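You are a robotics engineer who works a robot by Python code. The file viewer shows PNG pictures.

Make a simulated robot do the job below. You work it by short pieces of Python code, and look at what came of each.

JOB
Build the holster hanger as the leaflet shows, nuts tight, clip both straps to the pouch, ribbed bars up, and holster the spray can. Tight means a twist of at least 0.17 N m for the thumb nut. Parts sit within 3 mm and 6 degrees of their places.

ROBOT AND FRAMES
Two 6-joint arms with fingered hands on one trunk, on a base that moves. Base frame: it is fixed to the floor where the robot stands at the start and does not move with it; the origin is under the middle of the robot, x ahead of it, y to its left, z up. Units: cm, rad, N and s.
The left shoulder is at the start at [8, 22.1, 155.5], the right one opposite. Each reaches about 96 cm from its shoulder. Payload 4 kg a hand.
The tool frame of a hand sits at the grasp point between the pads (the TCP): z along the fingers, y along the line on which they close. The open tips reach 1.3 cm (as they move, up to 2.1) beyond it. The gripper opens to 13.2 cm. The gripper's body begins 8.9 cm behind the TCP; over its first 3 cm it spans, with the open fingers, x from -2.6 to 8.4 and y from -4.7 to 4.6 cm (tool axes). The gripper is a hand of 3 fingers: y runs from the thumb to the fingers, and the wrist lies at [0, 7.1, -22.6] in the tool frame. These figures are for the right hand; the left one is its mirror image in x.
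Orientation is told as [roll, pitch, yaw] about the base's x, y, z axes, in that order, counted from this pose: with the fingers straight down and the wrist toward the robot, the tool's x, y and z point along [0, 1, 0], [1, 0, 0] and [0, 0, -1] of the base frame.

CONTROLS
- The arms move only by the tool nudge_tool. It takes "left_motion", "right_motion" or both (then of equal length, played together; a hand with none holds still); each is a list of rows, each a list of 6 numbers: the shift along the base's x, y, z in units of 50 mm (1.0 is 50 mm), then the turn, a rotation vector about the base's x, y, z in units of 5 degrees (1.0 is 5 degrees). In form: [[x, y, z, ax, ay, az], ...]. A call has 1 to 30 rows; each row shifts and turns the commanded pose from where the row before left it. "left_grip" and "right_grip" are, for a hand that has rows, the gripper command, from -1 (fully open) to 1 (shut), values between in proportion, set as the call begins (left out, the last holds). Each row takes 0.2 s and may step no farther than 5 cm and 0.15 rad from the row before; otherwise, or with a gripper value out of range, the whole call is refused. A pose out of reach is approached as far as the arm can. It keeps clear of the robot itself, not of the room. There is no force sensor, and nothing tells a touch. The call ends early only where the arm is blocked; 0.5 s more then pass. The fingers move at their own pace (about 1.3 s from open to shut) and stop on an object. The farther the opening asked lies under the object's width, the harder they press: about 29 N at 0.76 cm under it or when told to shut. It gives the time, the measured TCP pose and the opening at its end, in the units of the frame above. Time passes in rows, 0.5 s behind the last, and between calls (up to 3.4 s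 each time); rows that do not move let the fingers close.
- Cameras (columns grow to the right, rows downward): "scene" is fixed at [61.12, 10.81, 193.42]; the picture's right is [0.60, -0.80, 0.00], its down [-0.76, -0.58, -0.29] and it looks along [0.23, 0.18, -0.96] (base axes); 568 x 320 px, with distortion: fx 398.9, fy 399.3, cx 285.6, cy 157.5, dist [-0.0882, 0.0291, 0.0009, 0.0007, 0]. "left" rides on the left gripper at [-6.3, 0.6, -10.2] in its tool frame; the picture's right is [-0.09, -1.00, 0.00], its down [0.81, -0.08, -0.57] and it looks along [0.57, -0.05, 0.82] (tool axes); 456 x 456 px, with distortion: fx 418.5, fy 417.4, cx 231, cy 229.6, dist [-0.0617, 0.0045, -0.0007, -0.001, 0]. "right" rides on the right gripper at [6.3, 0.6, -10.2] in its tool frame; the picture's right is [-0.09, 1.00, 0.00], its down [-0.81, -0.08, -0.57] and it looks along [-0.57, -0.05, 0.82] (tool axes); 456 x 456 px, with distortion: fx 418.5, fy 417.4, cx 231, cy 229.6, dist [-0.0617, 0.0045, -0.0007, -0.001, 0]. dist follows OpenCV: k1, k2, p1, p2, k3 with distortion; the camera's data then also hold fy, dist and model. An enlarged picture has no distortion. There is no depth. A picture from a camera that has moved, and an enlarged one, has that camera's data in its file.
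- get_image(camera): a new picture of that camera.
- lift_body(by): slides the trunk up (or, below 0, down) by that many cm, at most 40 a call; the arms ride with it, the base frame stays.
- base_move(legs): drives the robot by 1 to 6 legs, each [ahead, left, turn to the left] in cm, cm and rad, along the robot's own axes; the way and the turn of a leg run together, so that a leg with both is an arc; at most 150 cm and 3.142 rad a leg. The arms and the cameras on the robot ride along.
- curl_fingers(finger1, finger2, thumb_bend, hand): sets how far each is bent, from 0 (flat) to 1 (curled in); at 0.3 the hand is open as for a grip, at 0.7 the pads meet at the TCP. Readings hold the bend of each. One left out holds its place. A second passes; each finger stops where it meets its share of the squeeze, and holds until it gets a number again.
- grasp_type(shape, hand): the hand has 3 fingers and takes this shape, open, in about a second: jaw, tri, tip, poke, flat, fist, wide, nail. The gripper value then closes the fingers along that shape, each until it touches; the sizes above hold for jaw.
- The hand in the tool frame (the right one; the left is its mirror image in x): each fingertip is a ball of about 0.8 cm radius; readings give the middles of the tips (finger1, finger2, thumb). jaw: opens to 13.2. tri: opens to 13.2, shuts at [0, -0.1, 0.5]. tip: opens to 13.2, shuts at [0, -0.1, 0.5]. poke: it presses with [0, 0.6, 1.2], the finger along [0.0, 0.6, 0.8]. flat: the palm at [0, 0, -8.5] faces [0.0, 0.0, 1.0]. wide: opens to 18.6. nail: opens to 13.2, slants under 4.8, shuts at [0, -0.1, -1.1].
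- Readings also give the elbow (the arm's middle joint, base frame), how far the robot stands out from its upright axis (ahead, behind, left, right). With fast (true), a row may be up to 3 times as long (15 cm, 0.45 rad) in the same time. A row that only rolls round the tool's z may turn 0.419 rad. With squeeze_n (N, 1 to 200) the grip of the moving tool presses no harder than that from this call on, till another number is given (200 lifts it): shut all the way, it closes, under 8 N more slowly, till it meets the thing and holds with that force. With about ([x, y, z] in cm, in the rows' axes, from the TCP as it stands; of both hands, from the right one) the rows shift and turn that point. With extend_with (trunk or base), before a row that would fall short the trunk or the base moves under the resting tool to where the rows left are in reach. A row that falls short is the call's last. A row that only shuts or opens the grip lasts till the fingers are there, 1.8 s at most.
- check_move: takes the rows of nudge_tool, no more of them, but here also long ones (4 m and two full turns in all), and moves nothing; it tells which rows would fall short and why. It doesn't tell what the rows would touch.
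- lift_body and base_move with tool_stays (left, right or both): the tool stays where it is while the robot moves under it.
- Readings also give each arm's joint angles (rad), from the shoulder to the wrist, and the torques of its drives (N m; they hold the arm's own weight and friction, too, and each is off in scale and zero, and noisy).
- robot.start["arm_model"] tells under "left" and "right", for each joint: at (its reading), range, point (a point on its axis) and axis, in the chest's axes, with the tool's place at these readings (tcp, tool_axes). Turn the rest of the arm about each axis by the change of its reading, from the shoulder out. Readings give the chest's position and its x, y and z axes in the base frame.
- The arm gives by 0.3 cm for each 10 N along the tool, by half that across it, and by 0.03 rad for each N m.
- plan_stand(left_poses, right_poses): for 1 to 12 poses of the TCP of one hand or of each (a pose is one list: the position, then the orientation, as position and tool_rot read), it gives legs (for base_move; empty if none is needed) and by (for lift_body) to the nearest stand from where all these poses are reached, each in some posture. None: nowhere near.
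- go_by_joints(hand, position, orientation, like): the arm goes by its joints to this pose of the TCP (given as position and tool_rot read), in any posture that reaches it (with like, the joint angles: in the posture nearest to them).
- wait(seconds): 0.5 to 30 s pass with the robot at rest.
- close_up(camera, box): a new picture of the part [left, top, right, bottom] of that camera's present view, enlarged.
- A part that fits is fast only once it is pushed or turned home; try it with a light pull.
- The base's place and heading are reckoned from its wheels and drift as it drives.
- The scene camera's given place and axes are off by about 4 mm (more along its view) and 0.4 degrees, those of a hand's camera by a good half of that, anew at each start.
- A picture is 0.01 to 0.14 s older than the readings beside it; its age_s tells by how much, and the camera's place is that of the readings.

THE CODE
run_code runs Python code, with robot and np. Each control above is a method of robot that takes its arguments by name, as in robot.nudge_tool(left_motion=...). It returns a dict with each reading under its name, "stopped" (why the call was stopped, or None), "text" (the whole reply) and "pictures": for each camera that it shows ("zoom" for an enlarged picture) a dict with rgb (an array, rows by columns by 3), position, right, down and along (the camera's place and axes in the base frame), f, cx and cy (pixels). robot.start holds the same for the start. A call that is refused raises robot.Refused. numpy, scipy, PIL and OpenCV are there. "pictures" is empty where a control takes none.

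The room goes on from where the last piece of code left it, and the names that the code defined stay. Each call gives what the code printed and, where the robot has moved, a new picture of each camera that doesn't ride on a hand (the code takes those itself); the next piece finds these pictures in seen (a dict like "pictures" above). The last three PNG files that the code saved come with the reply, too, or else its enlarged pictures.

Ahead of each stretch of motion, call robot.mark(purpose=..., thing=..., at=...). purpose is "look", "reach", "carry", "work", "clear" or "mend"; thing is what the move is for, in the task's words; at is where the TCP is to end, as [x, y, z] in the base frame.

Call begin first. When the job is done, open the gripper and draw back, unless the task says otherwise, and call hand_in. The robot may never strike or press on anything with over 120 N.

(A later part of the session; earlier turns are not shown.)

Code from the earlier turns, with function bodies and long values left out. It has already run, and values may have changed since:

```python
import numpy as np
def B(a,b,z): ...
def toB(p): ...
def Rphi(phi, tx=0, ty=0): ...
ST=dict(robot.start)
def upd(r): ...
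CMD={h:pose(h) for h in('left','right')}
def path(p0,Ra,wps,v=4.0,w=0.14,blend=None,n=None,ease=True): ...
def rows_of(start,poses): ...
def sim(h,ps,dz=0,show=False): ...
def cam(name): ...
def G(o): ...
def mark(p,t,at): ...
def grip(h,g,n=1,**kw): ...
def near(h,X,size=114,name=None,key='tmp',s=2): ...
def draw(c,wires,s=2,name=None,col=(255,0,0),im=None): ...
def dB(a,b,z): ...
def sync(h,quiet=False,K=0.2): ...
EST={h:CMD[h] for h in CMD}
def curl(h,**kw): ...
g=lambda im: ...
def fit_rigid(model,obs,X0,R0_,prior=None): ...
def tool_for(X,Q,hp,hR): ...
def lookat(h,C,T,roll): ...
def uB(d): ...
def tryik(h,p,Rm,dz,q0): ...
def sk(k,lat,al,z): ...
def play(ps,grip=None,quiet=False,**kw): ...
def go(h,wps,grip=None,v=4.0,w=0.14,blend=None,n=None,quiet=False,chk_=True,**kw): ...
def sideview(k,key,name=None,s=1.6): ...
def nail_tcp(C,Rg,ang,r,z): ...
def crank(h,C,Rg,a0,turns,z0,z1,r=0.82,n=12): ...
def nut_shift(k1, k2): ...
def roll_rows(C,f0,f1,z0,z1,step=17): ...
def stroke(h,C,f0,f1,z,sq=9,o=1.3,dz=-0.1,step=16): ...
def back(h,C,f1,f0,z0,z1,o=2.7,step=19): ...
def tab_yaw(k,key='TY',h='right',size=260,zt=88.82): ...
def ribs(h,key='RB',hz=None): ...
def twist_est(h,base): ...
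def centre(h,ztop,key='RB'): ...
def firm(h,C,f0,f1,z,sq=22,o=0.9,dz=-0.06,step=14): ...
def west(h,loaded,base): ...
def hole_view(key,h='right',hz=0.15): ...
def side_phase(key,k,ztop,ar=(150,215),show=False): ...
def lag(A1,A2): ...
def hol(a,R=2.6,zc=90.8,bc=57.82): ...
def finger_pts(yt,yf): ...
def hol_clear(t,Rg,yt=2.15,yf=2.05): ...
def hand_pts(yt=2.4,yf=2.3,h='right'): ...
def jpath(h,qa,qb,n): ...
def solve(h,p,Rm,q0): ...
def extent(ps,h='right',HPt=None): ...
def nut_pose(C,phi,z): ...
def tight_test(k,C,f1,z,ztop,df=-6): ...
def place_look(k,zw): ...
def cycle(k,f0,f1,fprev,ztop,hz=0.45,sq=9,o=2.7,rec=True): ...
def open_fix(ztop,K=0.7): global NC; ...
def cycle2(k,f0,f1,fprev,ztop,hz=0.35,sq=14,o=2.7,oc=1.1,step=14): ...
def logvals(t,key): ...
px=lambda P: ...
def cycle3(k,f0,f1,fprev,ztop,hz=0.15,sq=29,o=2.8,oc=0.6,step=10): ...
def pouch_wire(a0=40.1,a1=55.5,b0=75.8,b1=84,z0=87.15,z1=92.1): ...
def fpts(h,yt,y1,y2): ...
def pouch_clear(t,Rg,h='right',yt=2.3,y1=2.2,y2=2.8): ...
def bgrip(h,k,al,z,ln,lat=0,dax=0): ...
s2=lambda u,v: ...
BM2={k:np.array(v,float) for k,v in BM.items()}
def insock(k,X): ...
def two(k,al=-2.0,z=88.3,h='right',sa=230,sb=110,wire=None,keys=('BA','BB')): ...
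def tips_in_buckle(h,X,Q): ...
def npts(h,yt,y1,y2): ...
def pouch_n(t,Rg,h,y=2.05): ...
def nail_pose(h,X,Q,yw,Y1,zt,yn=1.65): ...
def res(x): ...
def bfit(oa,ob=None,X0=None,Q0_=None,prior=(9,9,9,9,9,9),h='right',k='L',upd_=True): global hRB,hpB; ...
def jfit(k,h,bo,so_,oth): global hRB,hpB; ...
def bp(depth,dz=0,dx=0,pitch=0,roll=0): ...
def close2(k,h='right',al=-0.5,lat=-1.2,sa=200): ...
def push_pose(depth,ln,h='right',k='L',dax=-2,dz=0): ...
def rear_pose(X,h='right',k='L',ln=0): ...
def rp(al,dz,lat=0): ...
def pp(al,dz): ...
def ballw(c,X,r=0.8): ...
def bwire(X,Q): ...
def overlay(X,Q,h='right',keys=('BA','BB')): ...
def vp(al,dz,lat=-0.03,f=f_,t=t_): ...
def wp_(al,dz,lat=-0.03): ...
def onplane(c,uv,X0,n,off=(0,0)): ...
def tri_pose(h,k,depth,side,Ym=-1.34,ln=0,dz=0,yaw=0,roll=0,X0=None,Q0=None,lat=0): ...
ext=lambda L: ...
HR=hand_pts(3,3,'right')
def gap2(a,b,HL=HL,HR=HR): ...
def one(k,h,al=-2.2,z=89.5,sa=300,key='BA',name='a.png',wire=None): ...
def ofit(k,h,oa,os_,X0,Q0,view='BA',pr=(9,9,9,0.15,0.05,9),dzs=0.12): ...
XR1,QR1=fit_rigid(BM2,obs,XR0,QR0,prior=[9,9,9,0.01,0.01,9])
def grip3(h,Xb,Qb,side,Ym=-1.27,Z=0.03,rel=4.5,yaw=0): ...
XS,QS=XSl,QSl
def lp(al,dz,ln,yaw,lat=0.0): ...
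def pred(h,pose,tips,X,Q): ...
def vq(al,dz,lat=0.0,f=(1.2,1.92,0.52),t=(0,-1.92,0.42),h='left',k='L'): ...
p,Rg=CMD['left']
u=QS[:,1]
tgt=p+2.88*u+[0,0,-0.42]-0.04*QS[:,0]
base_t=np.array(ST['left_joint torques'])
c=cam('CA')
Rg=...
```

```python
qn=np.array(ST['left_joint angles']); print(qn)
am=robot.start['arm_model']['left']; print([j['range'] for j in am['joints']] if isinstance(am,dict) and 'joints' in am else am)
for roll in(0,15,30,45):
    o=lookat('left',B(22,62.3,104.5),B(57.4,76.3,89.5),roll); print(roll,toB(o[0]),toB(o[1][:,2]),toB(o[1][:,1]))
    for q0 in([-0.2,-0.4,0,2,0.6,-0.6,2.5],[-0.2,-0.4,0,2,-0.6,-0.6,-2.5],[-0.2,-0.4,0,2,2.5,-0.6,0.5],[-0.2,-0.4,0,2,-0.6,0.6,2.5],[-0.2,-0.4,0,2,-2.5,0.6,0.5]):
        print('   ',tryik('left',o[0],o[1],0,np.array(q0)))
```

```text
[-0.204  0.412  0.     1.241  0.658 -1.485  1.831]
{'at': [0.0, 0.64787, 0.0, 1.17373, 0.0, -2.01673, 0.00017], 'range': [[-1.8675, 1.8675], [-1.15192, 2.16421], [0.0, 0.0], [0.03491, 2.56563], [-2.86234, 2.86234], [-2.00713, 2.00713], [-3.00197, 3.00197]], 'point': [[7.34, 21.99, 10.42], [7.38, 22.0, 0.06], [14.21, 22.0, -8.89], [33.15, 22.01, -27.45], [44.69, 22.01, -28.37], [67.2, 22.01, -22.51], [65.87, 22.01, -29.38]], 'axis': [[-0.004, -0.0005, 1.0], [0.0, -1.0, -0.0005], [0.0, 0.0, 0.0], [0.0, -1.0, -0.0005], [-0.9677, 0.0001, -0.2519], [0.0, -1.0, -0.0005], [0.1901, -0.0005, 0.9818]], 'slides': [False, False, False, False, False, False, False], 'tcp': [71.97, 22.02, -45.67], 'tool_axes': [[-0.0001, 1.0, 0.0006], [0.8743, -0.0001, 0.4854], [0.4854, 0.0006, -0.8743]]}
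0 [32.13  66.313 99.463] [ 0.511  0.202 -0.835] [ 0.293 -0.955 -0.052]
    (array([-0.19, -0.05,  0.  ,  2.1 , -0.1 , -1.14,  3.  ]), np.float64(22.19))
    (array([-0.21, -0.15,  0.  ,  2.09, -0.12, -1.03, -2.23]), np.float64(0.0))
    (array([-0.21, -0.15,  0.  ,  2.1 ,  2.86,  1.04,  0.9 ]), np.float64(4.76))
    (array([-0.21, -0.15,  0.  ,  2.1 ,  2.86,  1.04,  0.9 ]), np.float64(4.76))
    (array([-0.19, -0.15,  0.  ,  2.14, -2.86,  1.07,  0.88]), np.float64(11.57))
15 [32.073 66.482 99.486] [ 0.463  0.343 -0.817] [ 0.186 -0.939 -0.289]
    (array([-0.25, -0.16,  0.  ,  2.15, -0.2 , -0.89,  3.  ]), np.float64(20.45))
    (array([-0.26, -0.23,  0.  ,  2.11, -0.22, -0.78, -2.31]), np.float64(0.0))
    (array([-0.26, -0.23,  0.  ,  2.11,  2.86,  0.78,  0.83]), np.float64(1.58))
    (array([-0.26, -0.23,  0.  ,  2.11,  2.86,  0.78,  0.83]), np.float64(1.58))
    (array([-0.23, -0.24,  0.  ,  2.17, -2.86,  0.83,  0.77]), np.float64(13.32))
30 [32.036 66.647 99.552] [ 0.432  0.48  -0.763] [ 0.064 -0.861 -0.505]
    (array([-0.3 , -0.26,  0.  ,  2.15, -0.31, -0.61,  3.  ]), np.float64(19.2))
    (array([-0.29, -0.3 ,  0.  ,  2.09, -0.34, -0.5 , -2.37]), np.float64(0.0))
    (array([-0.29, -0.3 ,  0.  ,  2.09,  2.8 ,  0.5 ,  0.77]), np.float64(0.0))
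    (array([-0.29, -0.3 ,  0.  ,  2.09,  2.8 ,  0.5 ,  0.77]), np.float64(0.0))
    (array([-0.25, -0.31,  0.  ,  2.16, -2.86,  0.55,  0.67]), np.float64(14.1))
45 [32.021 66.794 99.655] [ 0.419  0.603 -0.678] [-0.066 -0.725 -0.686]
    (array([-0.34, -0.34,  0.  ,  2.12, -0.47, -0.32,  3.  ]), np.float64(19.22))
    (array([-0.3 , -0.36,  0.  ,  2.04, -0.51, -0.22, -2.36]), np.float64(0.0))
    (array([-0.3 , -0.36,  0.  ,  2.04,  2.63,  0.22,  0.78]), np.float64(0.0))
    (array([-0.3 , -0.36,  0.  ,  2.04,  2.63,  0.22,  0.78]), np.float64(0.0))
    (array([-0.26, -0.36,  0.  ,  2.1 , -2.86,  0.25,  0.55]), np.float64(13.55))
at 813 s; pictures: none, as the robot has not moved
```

```python
OB=lookat('left',B(21.5,62.0,104.5),B(57.4,76.3,89.5),0); qb=solve('left',*OB,[-0.2,-0.15,0,2.1,-0.12,-1.0,-2.2])
p,Rg=CMD['left']; pa=p+dB(-0.6,-1.5,5.5); Ra=Rphi(168); qa=solve('left',pa,Ra,qn)
mid=jpath('left',qa,qb,16)
for m in mid[::2]: print(toB(m[0]),toB(m[1][:,2]),extent([m],'left',hand_pts(3,3.5,'left')))
c=cam('REF'); print(toB(c['position']))
```

```text
[36.124 75.474 95.328] [ 0.018  0.208 -0.978] a 23.1..42.5 b 67.3..82.2 zmin 93.9
[36.187 79.527 96.675] [ 0.114  0.561 -0.82 ] a 22.3..42.1 b 65.0..83.5 zmin 94.6
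[37.177 81.419 99.582] [ 0.284  0.767 -0.576] a 21.4..42.6 b 62.6..85.0 zmin 96.7
[ 38.711  80.682 102.588] [ 0.499  0.792 -0.351] a 20.5..41.7 b 60.1..84.0 zmin 97.6
[ 40.049  77.704 104.348] [ 0.706  0.666 -0.241] a 19.5..42.8 b 57.6..80.2 zmin 98.4
[ 40.255  73.553 104.192] [ 0.836  0.465 -0.292] a 18.6..43.5 b 55.1..75.4 zmin 99.2
[ 38.508  69.558 102.424] [ 0.829  0.284 -0.482] a 17.6..41.8 b 52.5..73.5 zmin 99.7
[ 34.454  66.796 100.245] [ 0.657  0.199 -0.727] a 16.6..37.9 b 49.9..72.4 zmin 98.7
[ 47.254  39.763 193.511]
at 813 s; pictures: none, as the robot has not moved
```

```python
mark('clear','left buckle',OB[0])
curl('left',finger2=0.59,thumb_bend=0.59)
upd(robot.grasp_type(shape='nail',hand='right'))
tg,Rr=nail_pose('right',XR1,QR1,-3,0.13,87.5)
p,Rg=CMD['left']; mid=[(m[0]+dB(-0.5,-4,1)*np.sin(np.pi*(i+1)/16),m[1]) for i,m in enumerate(jpath('left',qa,qb,16))]
psl=path(p,Rg,[(p+dB(0,-0.5,2.2),Rg,1.6),(pa,Ra,3.0)]+mid,v=4.5,w=0.30)
pr,Rr0=CMD['right']; psr=[(pr,Rr0)]*8+path(pr,Rr0,[(tg+[0,0,3.0],Rr,1.4),(tg+[0,0,0.9],Rr,0.8)],blend=1.0)
n=max(len(psl),len(psr)); psl,psr=ext(psl),ext(psr)
print(n,min(gap2(a,b,hand_pts(3,3.9,'left'),HR) for a,b in zip(psl,psr)),extent(psl[3:],'left'),sim('left',psl),sim('right',psr))
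ck=robot.check_move(left_motion=rows_of(CMD['left'],psl),right_motion=rows_of(CMD['right'],psr))['text']; print(ck[:300])
if ck.startswith('every row'):
    mark('reach','right buckle',tg)
    play({'left':psl,'right':psr},{'right':G(3.6),'left':G(6.5)},quiet=True,fast=True); sync('left'); sync('right')
    two('R',al=-2.4,z=88.0,sa=330,sb=76)
```

```text
open 5.3 bend [0.51, 0.59, 0.59] tips [[-1.18, 3.89, 0.48], [1.22, 2.58, 0.56], [0.0, -2.79, 0.42]]
sim left rows 19 worst 0.01 margin 0.26 jump 0.28 q [-0.2   -0.162  0.     2.105 -0.112 -1.028 -2.243]
sim right rows 19 worst 0.01 margin 0.25 jump 0.04 q [ 0.019  0.507  0.     1.036  0.695 -1.6    1.494]
19 8.421794449458304 a 16.2..42.6 b 48.8..81.6 zmin 94.2 True True
every row is in reach
left fingertips at the last pose, as now bent (base frame): [[58.3, 39.0, 98.2], [60.5, 39.8, 99.5], [60.5, 45.2, 99.3]]
right fingertips at the last pose, as now bent (base frame): [[92.8, 33.0, 87.9], [91.4, 31.1, 87.9], [80.6, 40.4, 88.0]]
left at [31.724 66.15  99.509] phi -72.9 miss [-0.011  0.012 -0.019] (cam-tcp [-0.111  0.099 -0.014] ) rot [ 0.001  0.005 -0.001] open 6.41 chest 146.6
right at [58.199 73.507 88.415] phi -6.9 miss [0.115 0.013 0.075] (cam-tcp [ 0.028  0.054 -0.189] ) rot [-0.001 -0.003  0.004] open 3.51 chest 146.6
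[[1.17, 2.51, -1.12], [-1.19, 2.56, -1.18], [-0.06, -2.68, -1.17]] [-1.46, 19.52, -0.05, 8.85, 0.72, 0.16, 0.46]
at 820 s; pictures: scene, a.png, b.png
```

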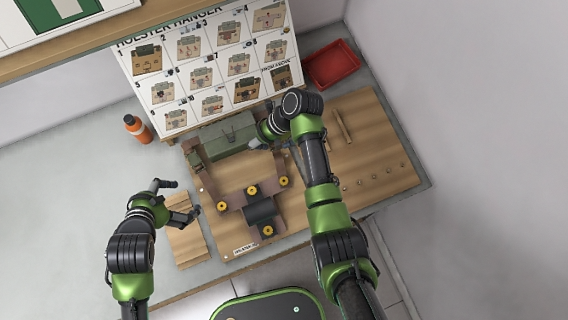

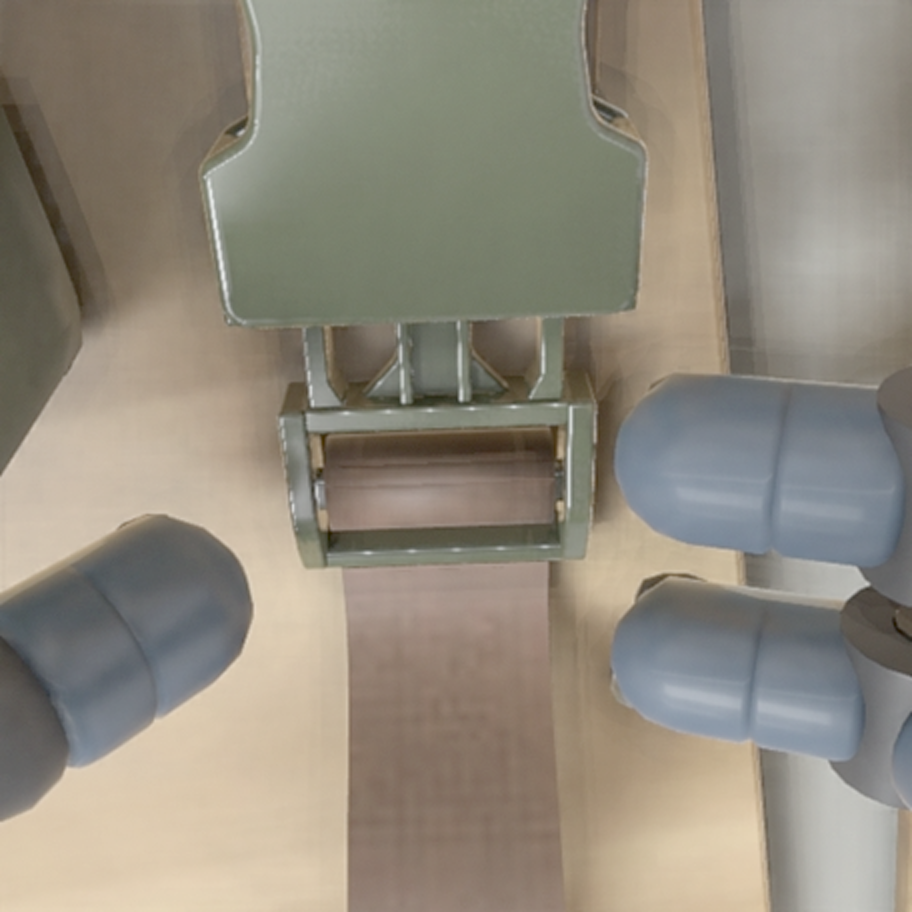

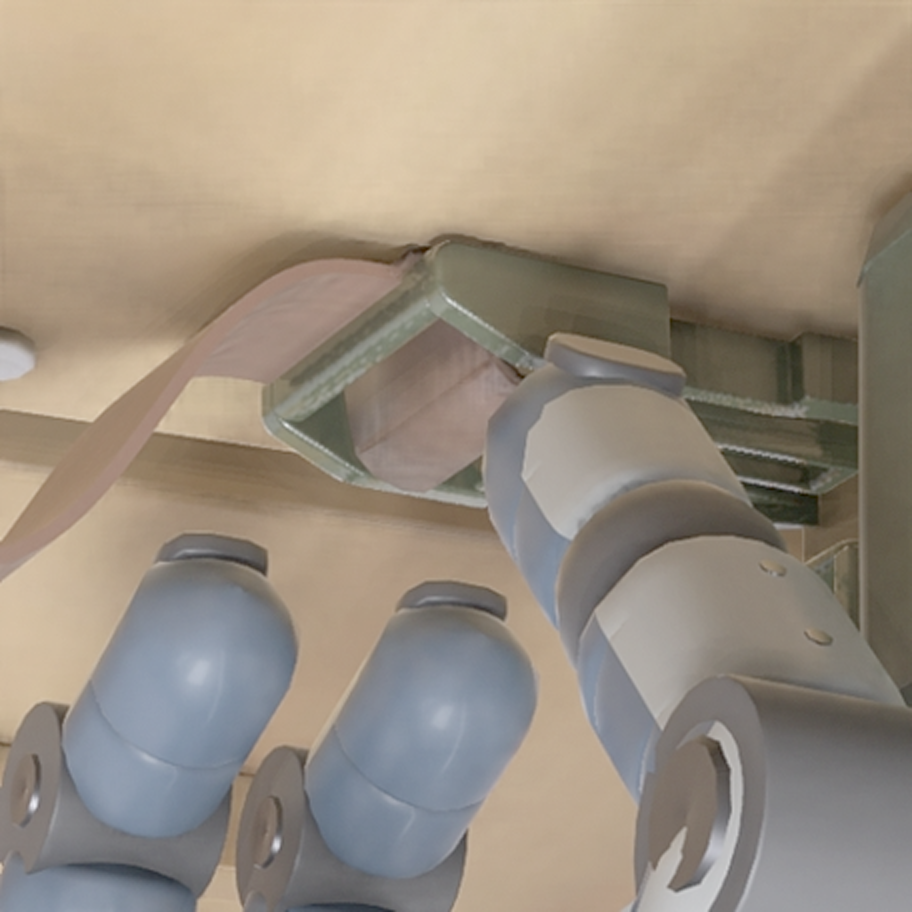

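```python
p,Rm=EST['right']
obs=[(cam('BA'),k_,s2(*v)) for k_,v in {'fL':(279,412),'fR':(595,401),'baL':(304,568),'baR':(585,558),'fbL':(290,382),'fbR':(586,370)}.items()]
XR2,QR2=fit_rigid(BM2,obs,XR1,QR1,prior=[9,9,9,0.001,0.001,9]); print(insock('R',XR2),tips_in_buckle('right',XR2,QR2).tolist())
XR3,QR3=fit_rigid(BM2,obs,XR1,QR1,prior=[9,9,0.01,0.001,0.001,9]); print(insock('R',XR3),tips_in_buckle('right',XR3,QR3).tolist())
```

```text
pos [58.438 74.633 87.465] rot deg [-0.263 -0.027 -9.96 ] res [ 0.8  0.7 -0.4  0.2  0.1  0.3 -0.1  0.5 -0.3 -1.  -0.  -0.7]
[-0.23 -1.8  87.47] [[2.4, 0.14, 2.07], [2.58, -2.21, 2.13], [-2.72, -1.36, 2.11]]
pos [58.442 74.65  87.499] rot deg [-0.262 -0.027 -9.959] res [ 0.5  0.7 -0.2  0.2 -0.1  0.5  0.1  0.7 -0.6 -1.1  0.2 -0.8]
[-0.23 -1.78 87.5 ] [[2.4, 0.13, 2.04], [2.58, -2.23, 2.09], [-2.72, -1.38, 2.07]]
at 820 s; pictures: none, as the robot has not moved
```

```python
p,Rg=CMD['right']; uR=uB(80)
go('right',[(p+[0,0,-0.95]+0.07*uB(-10),Rg)],v=0.5,blend=0)
grip('right',G(1.7),2,squeeze_n=14)
two('R',al=-2.4,z=87.8,sa=330,sb=76)
```

```text
right at [58.292 73.505 87.472] phi -6.8 miss [0.12  0.05  0.033] (cam-tcp [-0.013  0.161 -0.105] ) rot [-0.001 -0.003  0.003] open 3.51 chest 146.6
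open 2.21 bend [0.67, 0.71, 0.48] tips [[1.27, 2.04, -1.08], [-1.18, 1.61, -1.22], [-0.04, -1.78, -1.27]]
[[1.27, 2.04, -1.08], [-1.18, 1.61, -1.22], [-0.04, -1.78, -1.27]] [-1.61, 18.07, 0.32, 7.71, 0.44, 0.08, 0.48]
at 822 s; pictures: scene, a.png, b.png
```

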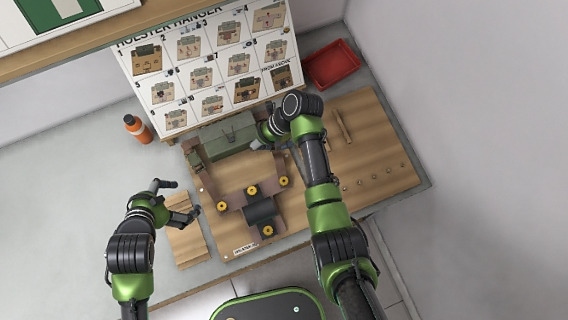

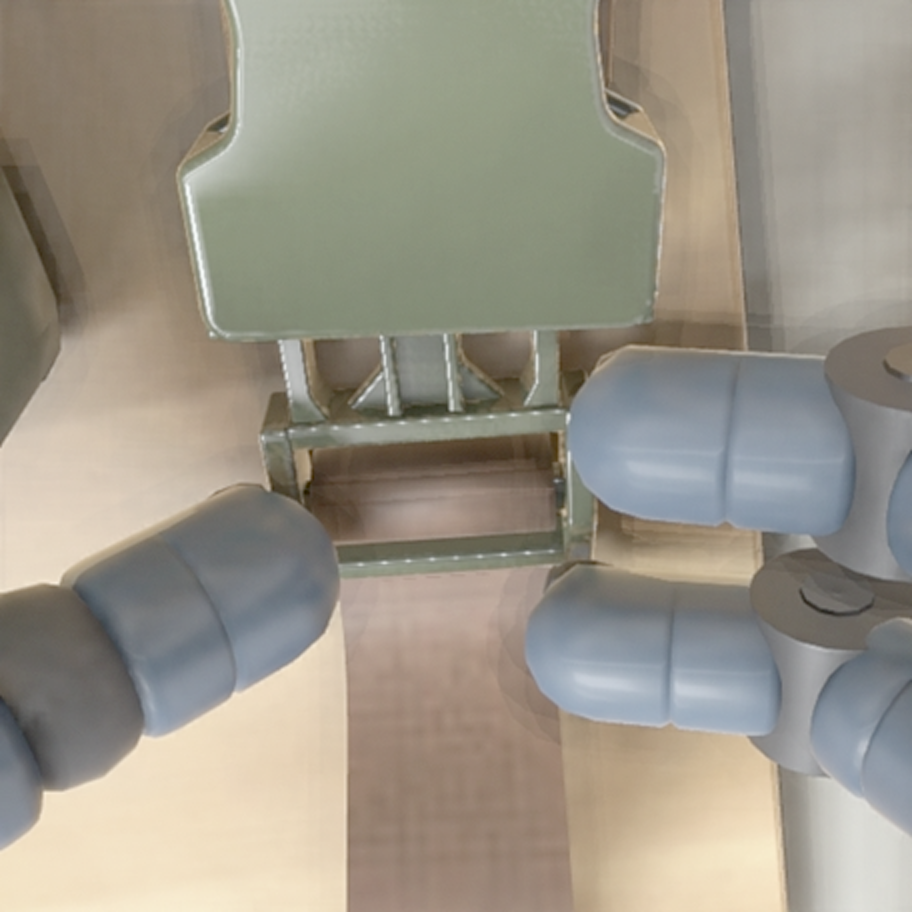

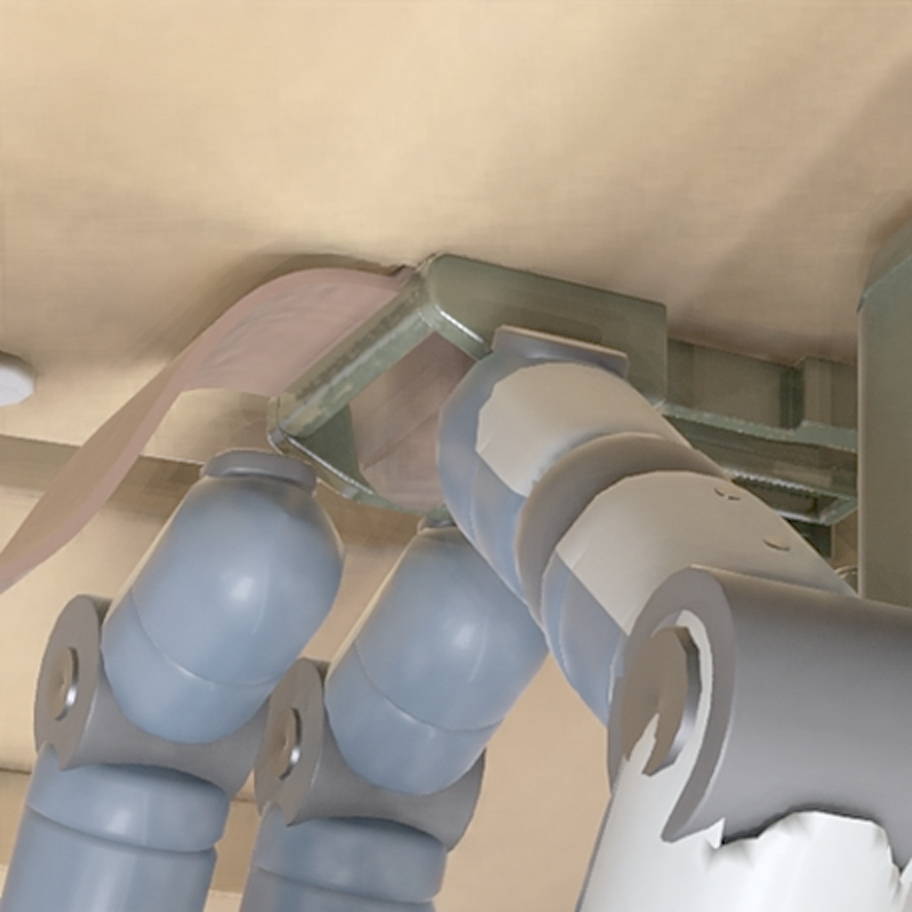

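```python
p,Rg=CMD['right']
play({'right':[(p,Rg),(p,Rg),(p+[0,0,-0.38],Rg)]},{'right':G(3.4)},quiet=True); sync('right'); print(ST['right_fingertips'])
grip('right',G(1.7),2,squeeze_n=14)
two('R',al=-2.4,z=87.8,sa=330,sb=76)
```

```text
right at [58.297 73.506 87.099] phi -6.8 miss [0.028 0.005 0.037] (cam-tcp [-0.006  0.08  -0.182] ) rot [-0.002 -0.002  0.002] open 3.45 chest 146.6
[[1.24, 2.54, -1.16], [-1.18, 2.47, -1.12], [-0.04, -2.62, -1.23]]
open 2.57 bend [0.67, 0.68, 0.48] tips [[1.14, 2.03, -1.07], [-1.25, 2.07, -1.08], [-0.01, -1.95, -1.44]]
[[1.14, 2.03, -1.07], [-1.25, 2.07, -1.08], [-0.01, -1.95, -1.44]] [-1.26, 15.59, 0.74, 7.09, 0.2, -0.1, 0.5]
at 825 s; pictures: scene, a.png, b.png
```

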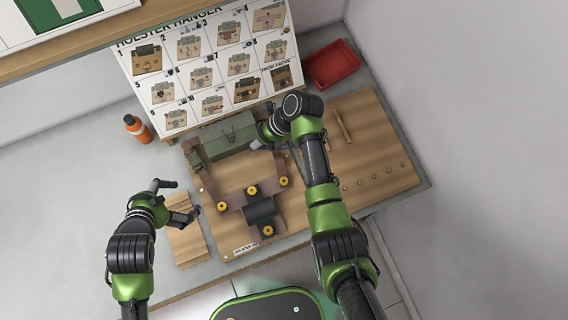

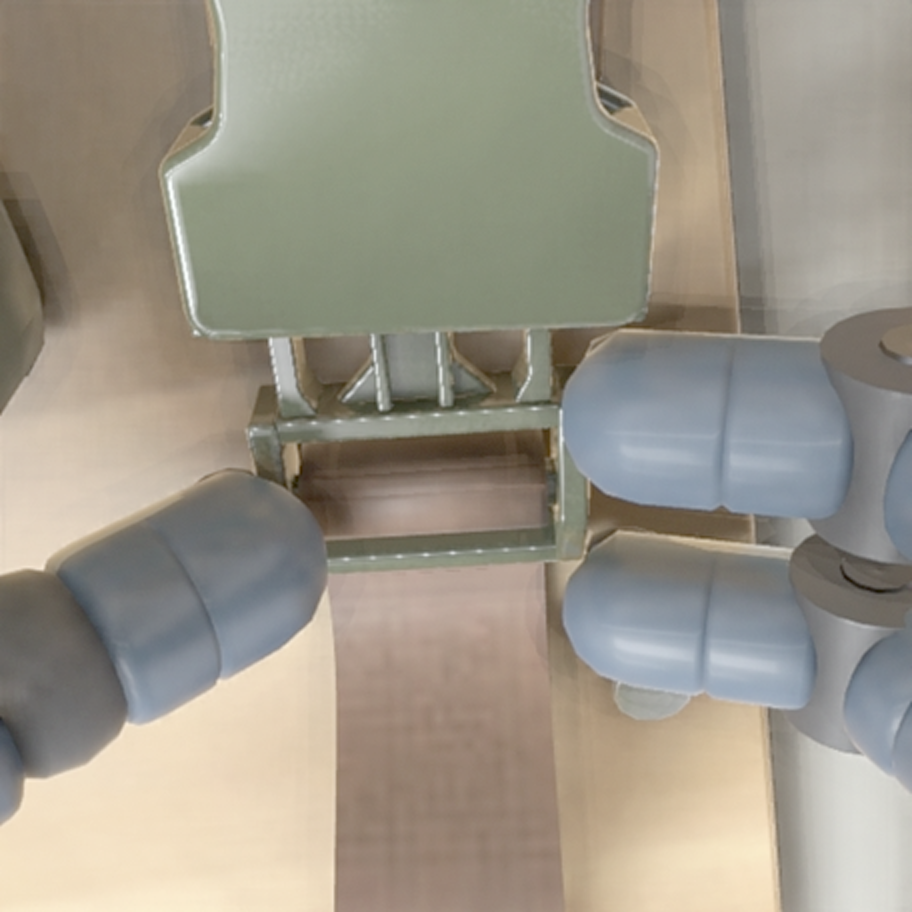

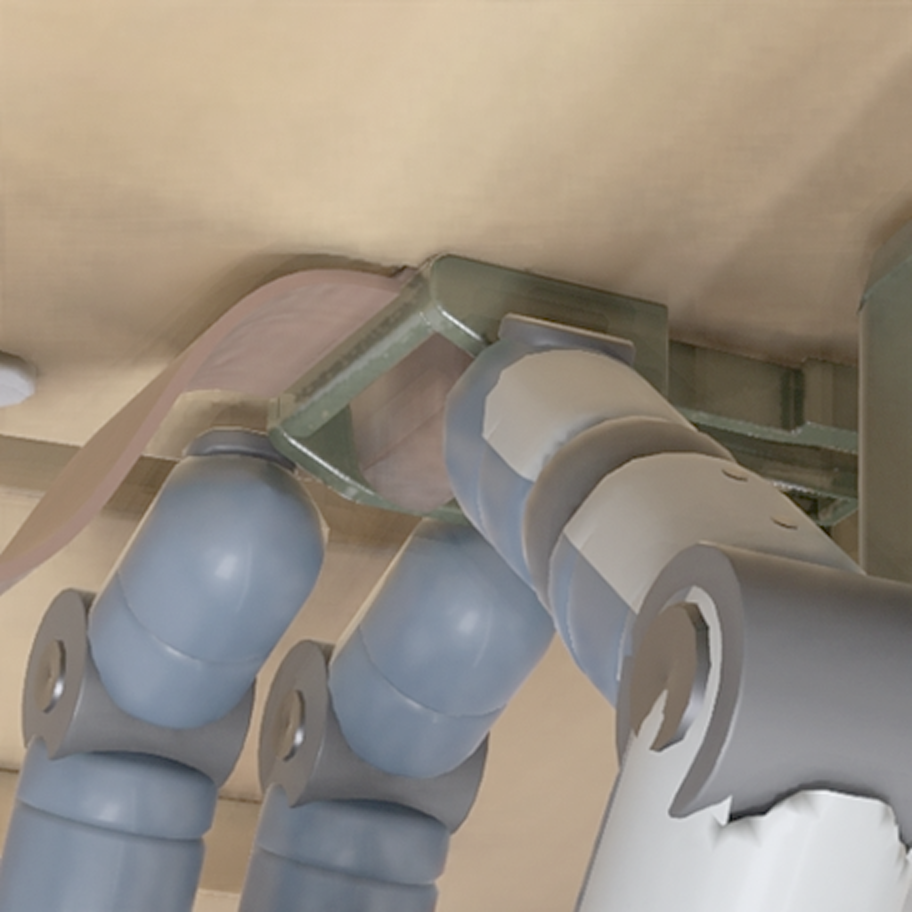

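```python
p,Rg=CMD['right']
mark('carry','right buckle',p-2.0*uR+[0,0,2.2])
go('right',[(p-0.1*uR+[0,0,0.55],Rg),(p-1.0*uR+[0,0,0.9],Rg),(p-2.0*uR+[0,0,1.1],Rg)],v=0.55,blend=0)
two('R',al=-2.6,z=88.6,sa=360,sb=76)
```

```text
sim right rows 5 worst 0.01 margin 0.38 jump 0.03 q [ 0.023  0.448  0.     1.123  0.694 -1.626  1.509]
right at [57.954 71.525 88.214] phi -6.8 miss [ 0.022 -0.054  0.073] (cam-tcp [ 0.051  0.164 -0.176] ) rot [-0.    -0.     0.001] open 2.4 chest 146.6
[[1.19, 2.03, -1.08], [-1.17, 1.95, -1.1], [-0.02, -2.01, -1.29]] [-1.61, 17.79, -0.02, 9.79, 0.63, 0.05, 0.46]
at 827 s; pictures: scene, a.png, b.png
```

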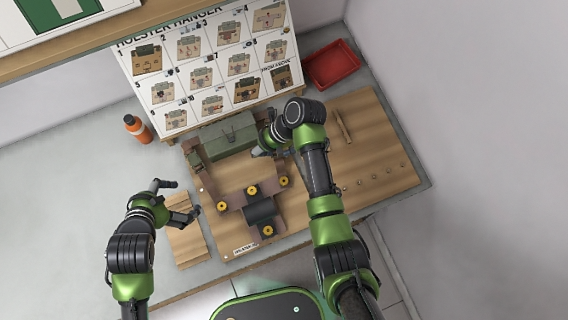

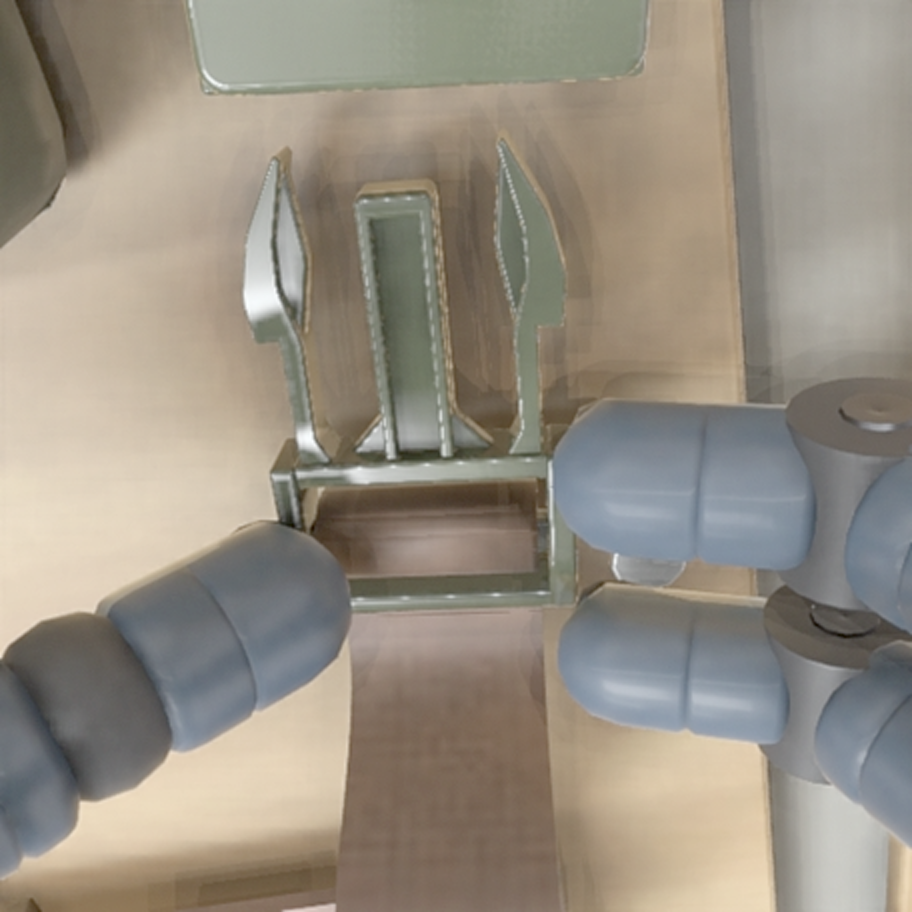

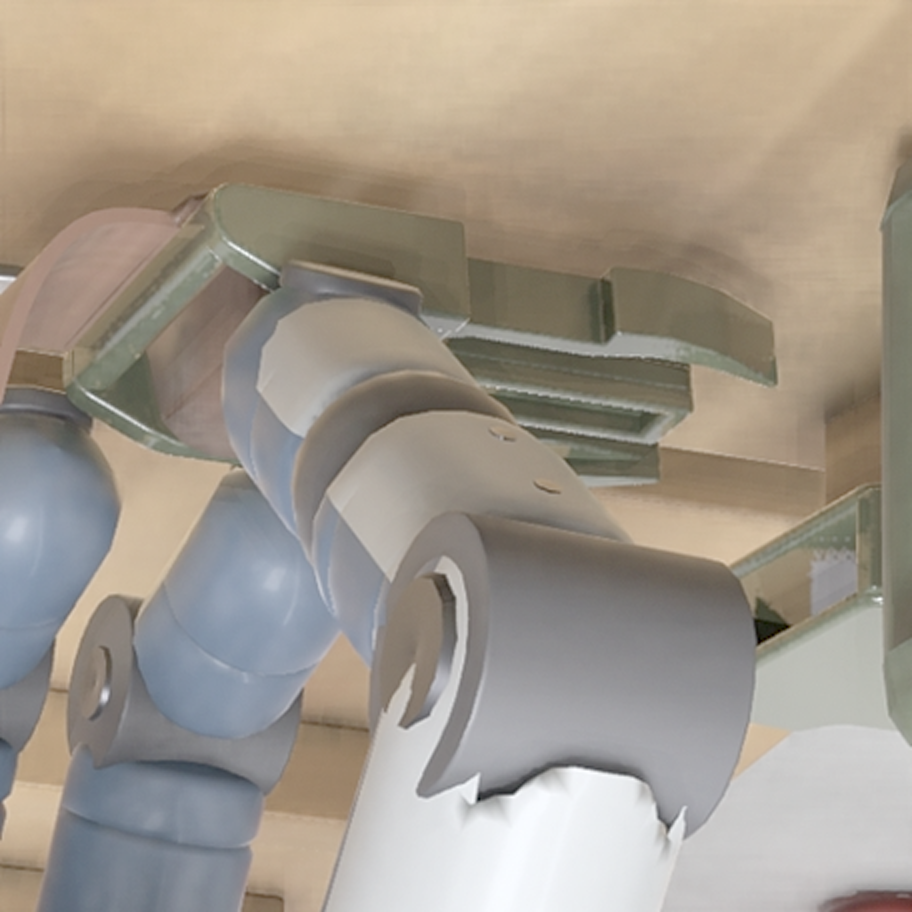

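```python
p,Rm=EST['right']; hpB=Rm.T@(XR2-2.0*uR+[0,0,0.8]-p); hRB=Rm.T@QR2
oa={'fL':(270,473),'baR':(575,604),'shL':(256,344),'shR':(563,324),'ptL':(275,158),'ptR':(501,141),'pbL':(288,146),'fbL':(288,438),'rtL':(299,465),'rtR':(540,453)}
bo=[('BA',k_,v) for k_,v in oa.items()]+[('BB',k_,v) for k_,v in {'fbL':(463,222),'fL':(470,320),'sbL':(612,268),'shL':(611,336),'pbL':(773,320),'ptL':(777,385),'baR':(68,395)}.items()]
so_=[('BA','cL',(203,92)),('BA','cR',(644,72)),('BB','mL',(873,541))]
XS,QS=jfit('R','right',bo,so_,('BB',)); print(toB(XS))
```

```text
res [ 0.3 -0.1 -0.4  1.4  0.7 -0.  -1.1 -1.4  1.2 -0.7  0.  -1.8 -0.6  0.5 -2.8  1.9  1.4  1.   0.8 -1.4 -0.2 -0.7 -2.  -1.8  1.3  1.1  3.3 -1.2  0.2  1.6  0.2
  0.  -4.   0.8  1.2  0.5 -0.4  0.3  1.3  0.1] socket shift [-0.11  0.16  0.02] cam off [-3.1  0.4]
tip mid [-0.41 -0.83 -1.56] tipL [-1.45 -0.87 -1.57] tipR [ 0.64 -0.78 -1.55] front [-0.29 -4.   -1.36] pitch,roll,yaw [-3.6 -0.6  2.3]
[[2.22, 0.05, 1.14], [2.18, -2.31, 1.01], [-1.8, -1.23, 1.3]]
[58.872 76.529 89.525]
at 827 s; pictures: none, as the robot has not moved
```

```python
t1,R1_=bp(-0.7,dz=-0.3); t2,R2_=bp(-0.28); print(toB(t2),pouch_n(*bp(0.6),'right',2.0),pouch_n(*bp(0.6),'right',2.7))
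go('right',[(t1,R2_),(t2,R2_,0.4)],v=0.7,w=0.04,blend=0)
near('right',sk('R',0,-1.2,89.7),230,key='CA'); sync('left',True,K=0); near('left',sk('R',-0.8,-1.6,89.5),76,key='CB')
for key,nm in(('CA','a.png'),('CB','b.png')):
    c=cam(key); c['rgb']=g(c['rgb']); draw(c,[],s=2,name=nm)
```

```text
[58.285 72.004 89.504] 1.45 1.34
right at [58.276 72.005 89.511] phi -8.9 miss [-0.047  0.007  0.038] (cam-tcp [ 0.044  0.17  -0.216] ) rot [-0.001  0.004  0.003] open 1.57 chest 146.6
at 828 s; pictures: scene, a.png, b.png
```

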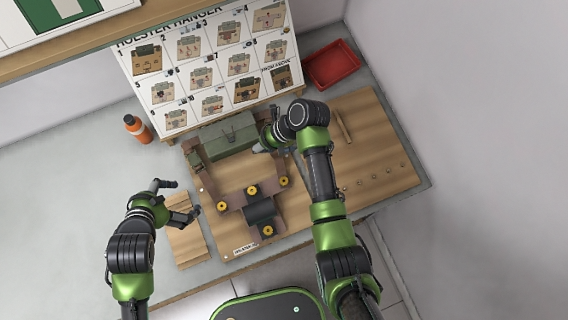

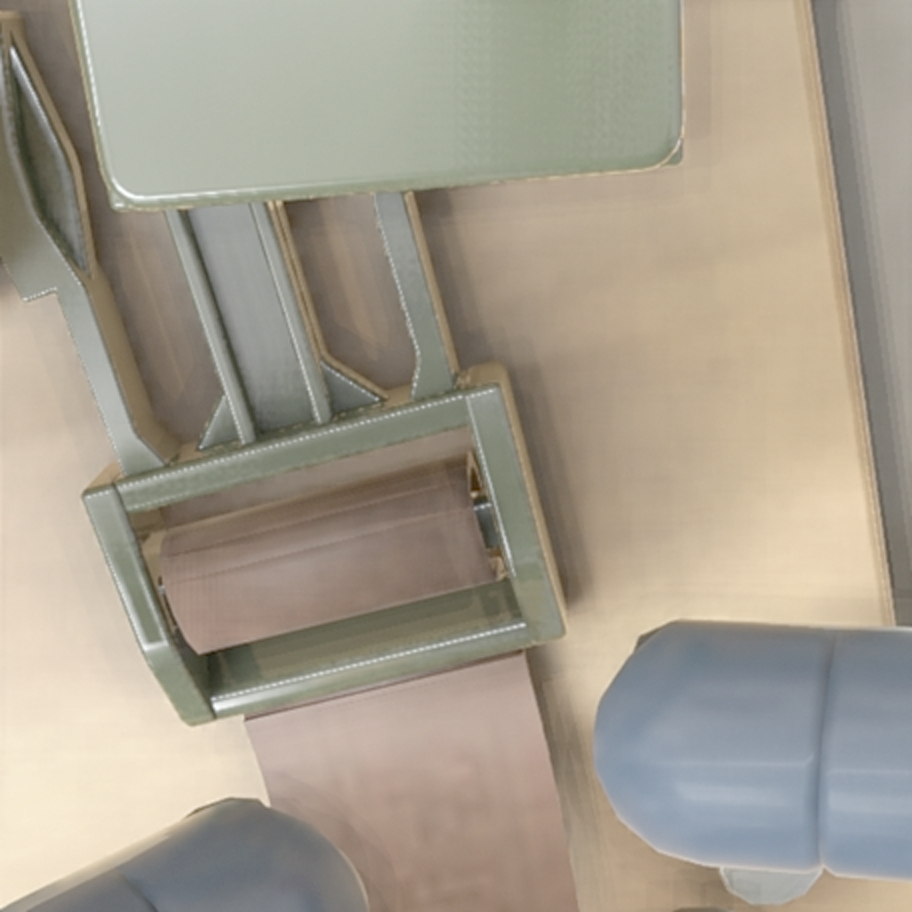

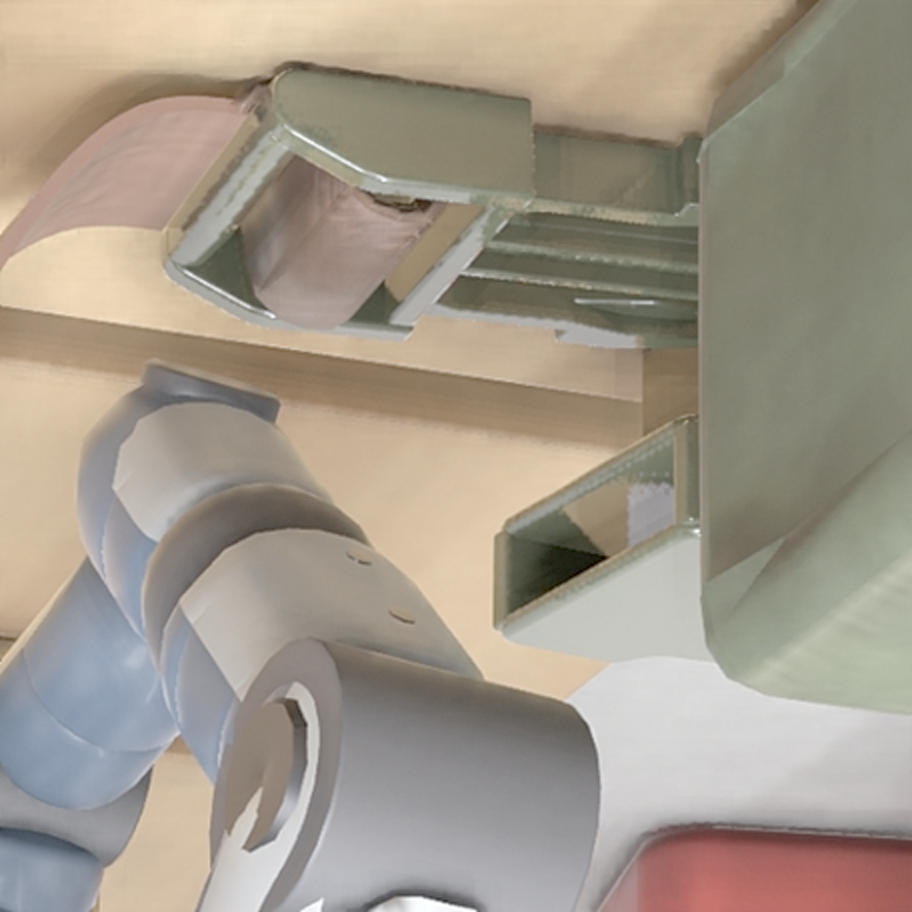

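```python
obs=[(cam('CA'),k_,s2(*v)) for k_,v in {'fL':(82,494),'fR':(499,384),'baL':(186,727),'baR':(565,636),'fbR':(505,362),'shL':(24,301)}.items()]
XR2,QR2=fit_rigid(BM2,obs,XR2,QR2,prior=[9,9,9,0.002,0.002,9]); print(insock('R',XR2))
XR2,QR2=fit_rigid(BM2,obs,np.r_[XR2[:2],87.47],QR2,prior=[9,9,0.01,0.002,0.002,9]); print(insock('R',XR2))
for yw in(8,12,15):
  for Y1 in(-0.5,-0.8):
    t,Rg=nail_pose('right',XR2,QR2,yw,Y1,87.3); hp_=Rg.T@(XR2-t); hR_=Rg.T@QR2
    tf,Rf=tool_for(XS+QS@[0,0.55-3.18,0],QS,hp_,hR_)
    print(yw,Y1,toB(t),pouch_n(t,Rg,'right',2.55),pouch_n(t,Rg,'right',1.95),'park',pouch_n(tf,Rf,'right',1.95),pouch_n(tf,Rf,'right',2.6),[((t+Rg@np.array(v)-XR2)@QR2)[:2].round(2) for v in([1.22,1.55,0],[-1.22,1.55,0],[0,-1.55,0])])
```

```text
pos [57.333 74.758 87.517] rot deg [-0.261 -0.055  0.163] res [ 0.7 -0.1  0.4  0.6 -0.4  0.3  0.3  1.  -1.5 -1.6  0.4 -0.1]
[-1.34 -1.87 87.52]
pos [57.324 74.747 87.473] rot deg [-0.271 -0.055  0.16 ] res [ 1.1 -0.2  0.   0.7 -0.2 -0.2 -0.1  0.7 -1.8 -1.5  0.9  0.2]
[-1.35 -1.88 87.47]
8 -0.5 [57.243 73.268 87.3  ] 0.49 0.57 park 0.84 0.67 [array([ 1.62, -0.49]), array([ 1.28, -2.9 ]), array([-1.62, -1.26])]
8 -0.8 [57.244 72.968 87.3  ] 0.79 0.87 park 1.1 0.93 [array([ 1.62, -0.79]), array([ 1.28, -3.2 ]), array([-1.62, -1.56])]
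12 -0.5 [57.201 73.397 87.3  ] -0.09 0.03 park 0.42 0.22 [array([ 1.64, -0.48]), array([ 1.14, -2.87]), array([-1.64, -1.03])]
12 -0.8 [57.202 73.097 87.3  ] 0.21 0.33 park 0.67 0.46 [array([ 1.64, -0.78]), array([ 1.14, -3.17]), array([-1.64, -1.33])]
15 -0.5 [57.17  73.495 87.3  ] -0.53 -0.38 park 0.12 -0.08 [array([ 1.65, -0.47]), array([ 1.02, -2.83]), array([-1.66, -0.85])]
15 -0.8 [57.17  73.195 87.3  ] -0.23 -0.08 park 0.36 0.14 [array([ 1.65, -0.77]), array([ 1.02, -3.13]), array([-1.66, -1.15])]
at 828 s; pictures: none, as the robot has not moved
```

```python
tg,Rr=nail_pose('right',XR2,QR2,10,-0.7,87.27); print(toB(tg),pouch_n(tg,Rr,'right',2.55))
mark('mend','right buckle',tg)
p,Rg=CMD['right']
play({'right':path(p,Rg,[(tg+dB(0.15,-0.25,1.6),Rr,0.7),(tg+[0,0,0.9],Rr,0.6),(tg,Rr,0.5)],blend=0.6)},{'right':G(3.5)},quiet=True); sync('right')
two('R',al=-2.6,z=87.8,sa=330,sb=76)
```

```text
[57.223 73.132 87.27 ] 0.4
right at [57.229 73.146 87.261] phi -9.8 miss [ 0.031  0.071 -0.045] (cam-tcp [-0.082  0.214 -0.21 ] ) rot [ 0.001 -0.005  0.001] open 3.42 chest 146.6
[[1.19, 2.47, -1.17], [-1.14, 2.51, -1.08], [0.04, -2.55, -1.23]] [-1.82, 18.75, 0.48, 7.97, 0.74, 0.23, 0.47]
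at 830 s; pictures: scene, a.png, b.png
```

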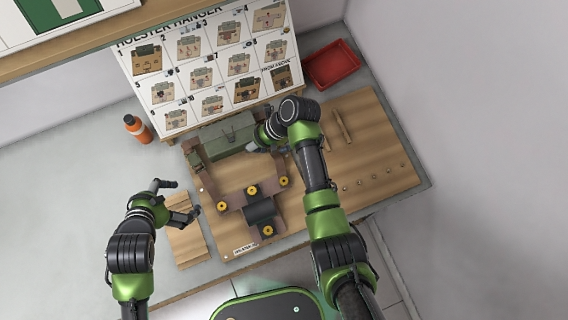

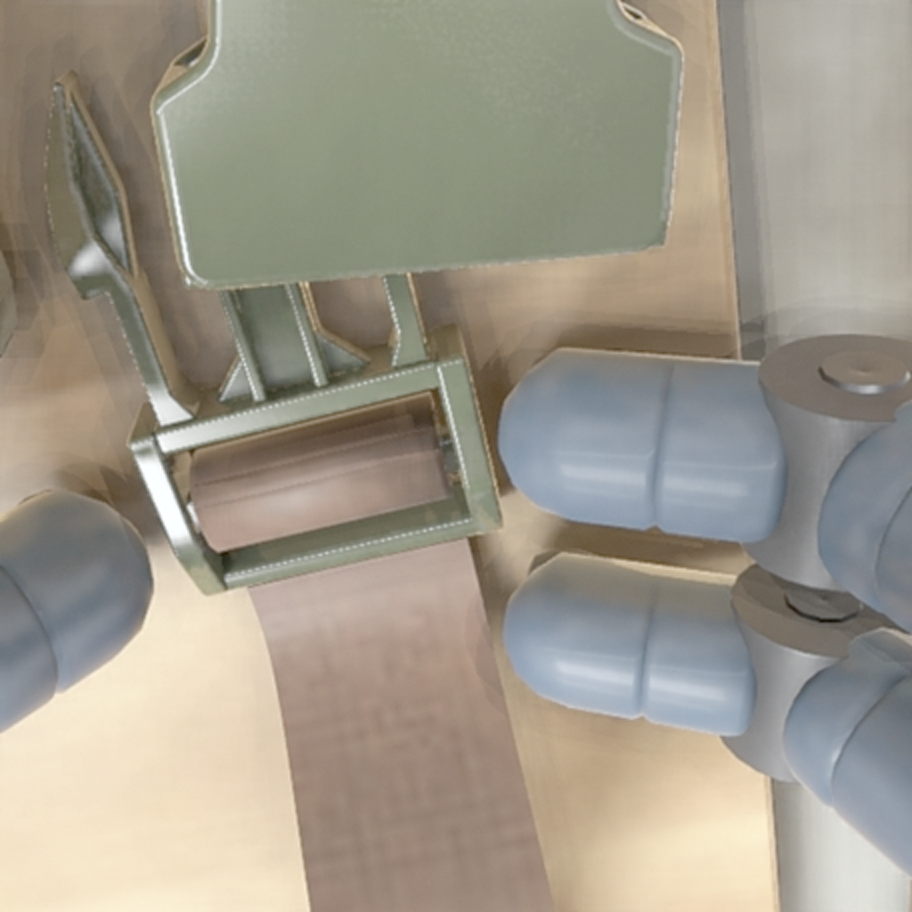

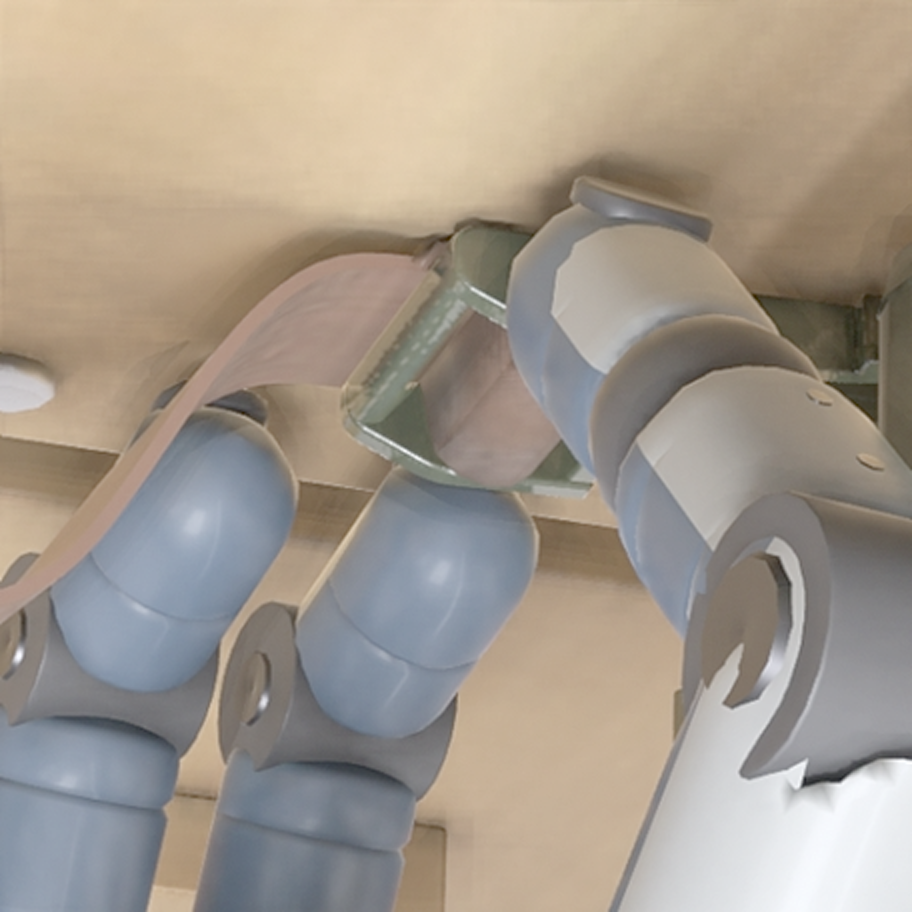

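```python
grip('right',G(1.7),2,squeeze_n=16)
two('R',al=-2.6,z=87.8,sa=330,sb=76)
```

```text
open 2.37 bend [0.67, 0.7, 0.48] tips [[1.2, 2.2, -0.97], [-1.18, 1.82, -1.09], [0.05, -1.97, -1.28]]
[[1.2, 2.2, -0.97], [-1.18, 1.82, -1.09], [0.05, -1.97, -1.28]] [-0.99, 17.01, 0.49, 7.66, 0.38, 0.05, 0.44]
at 831 s; pictures: scene, a.png, b.png
```

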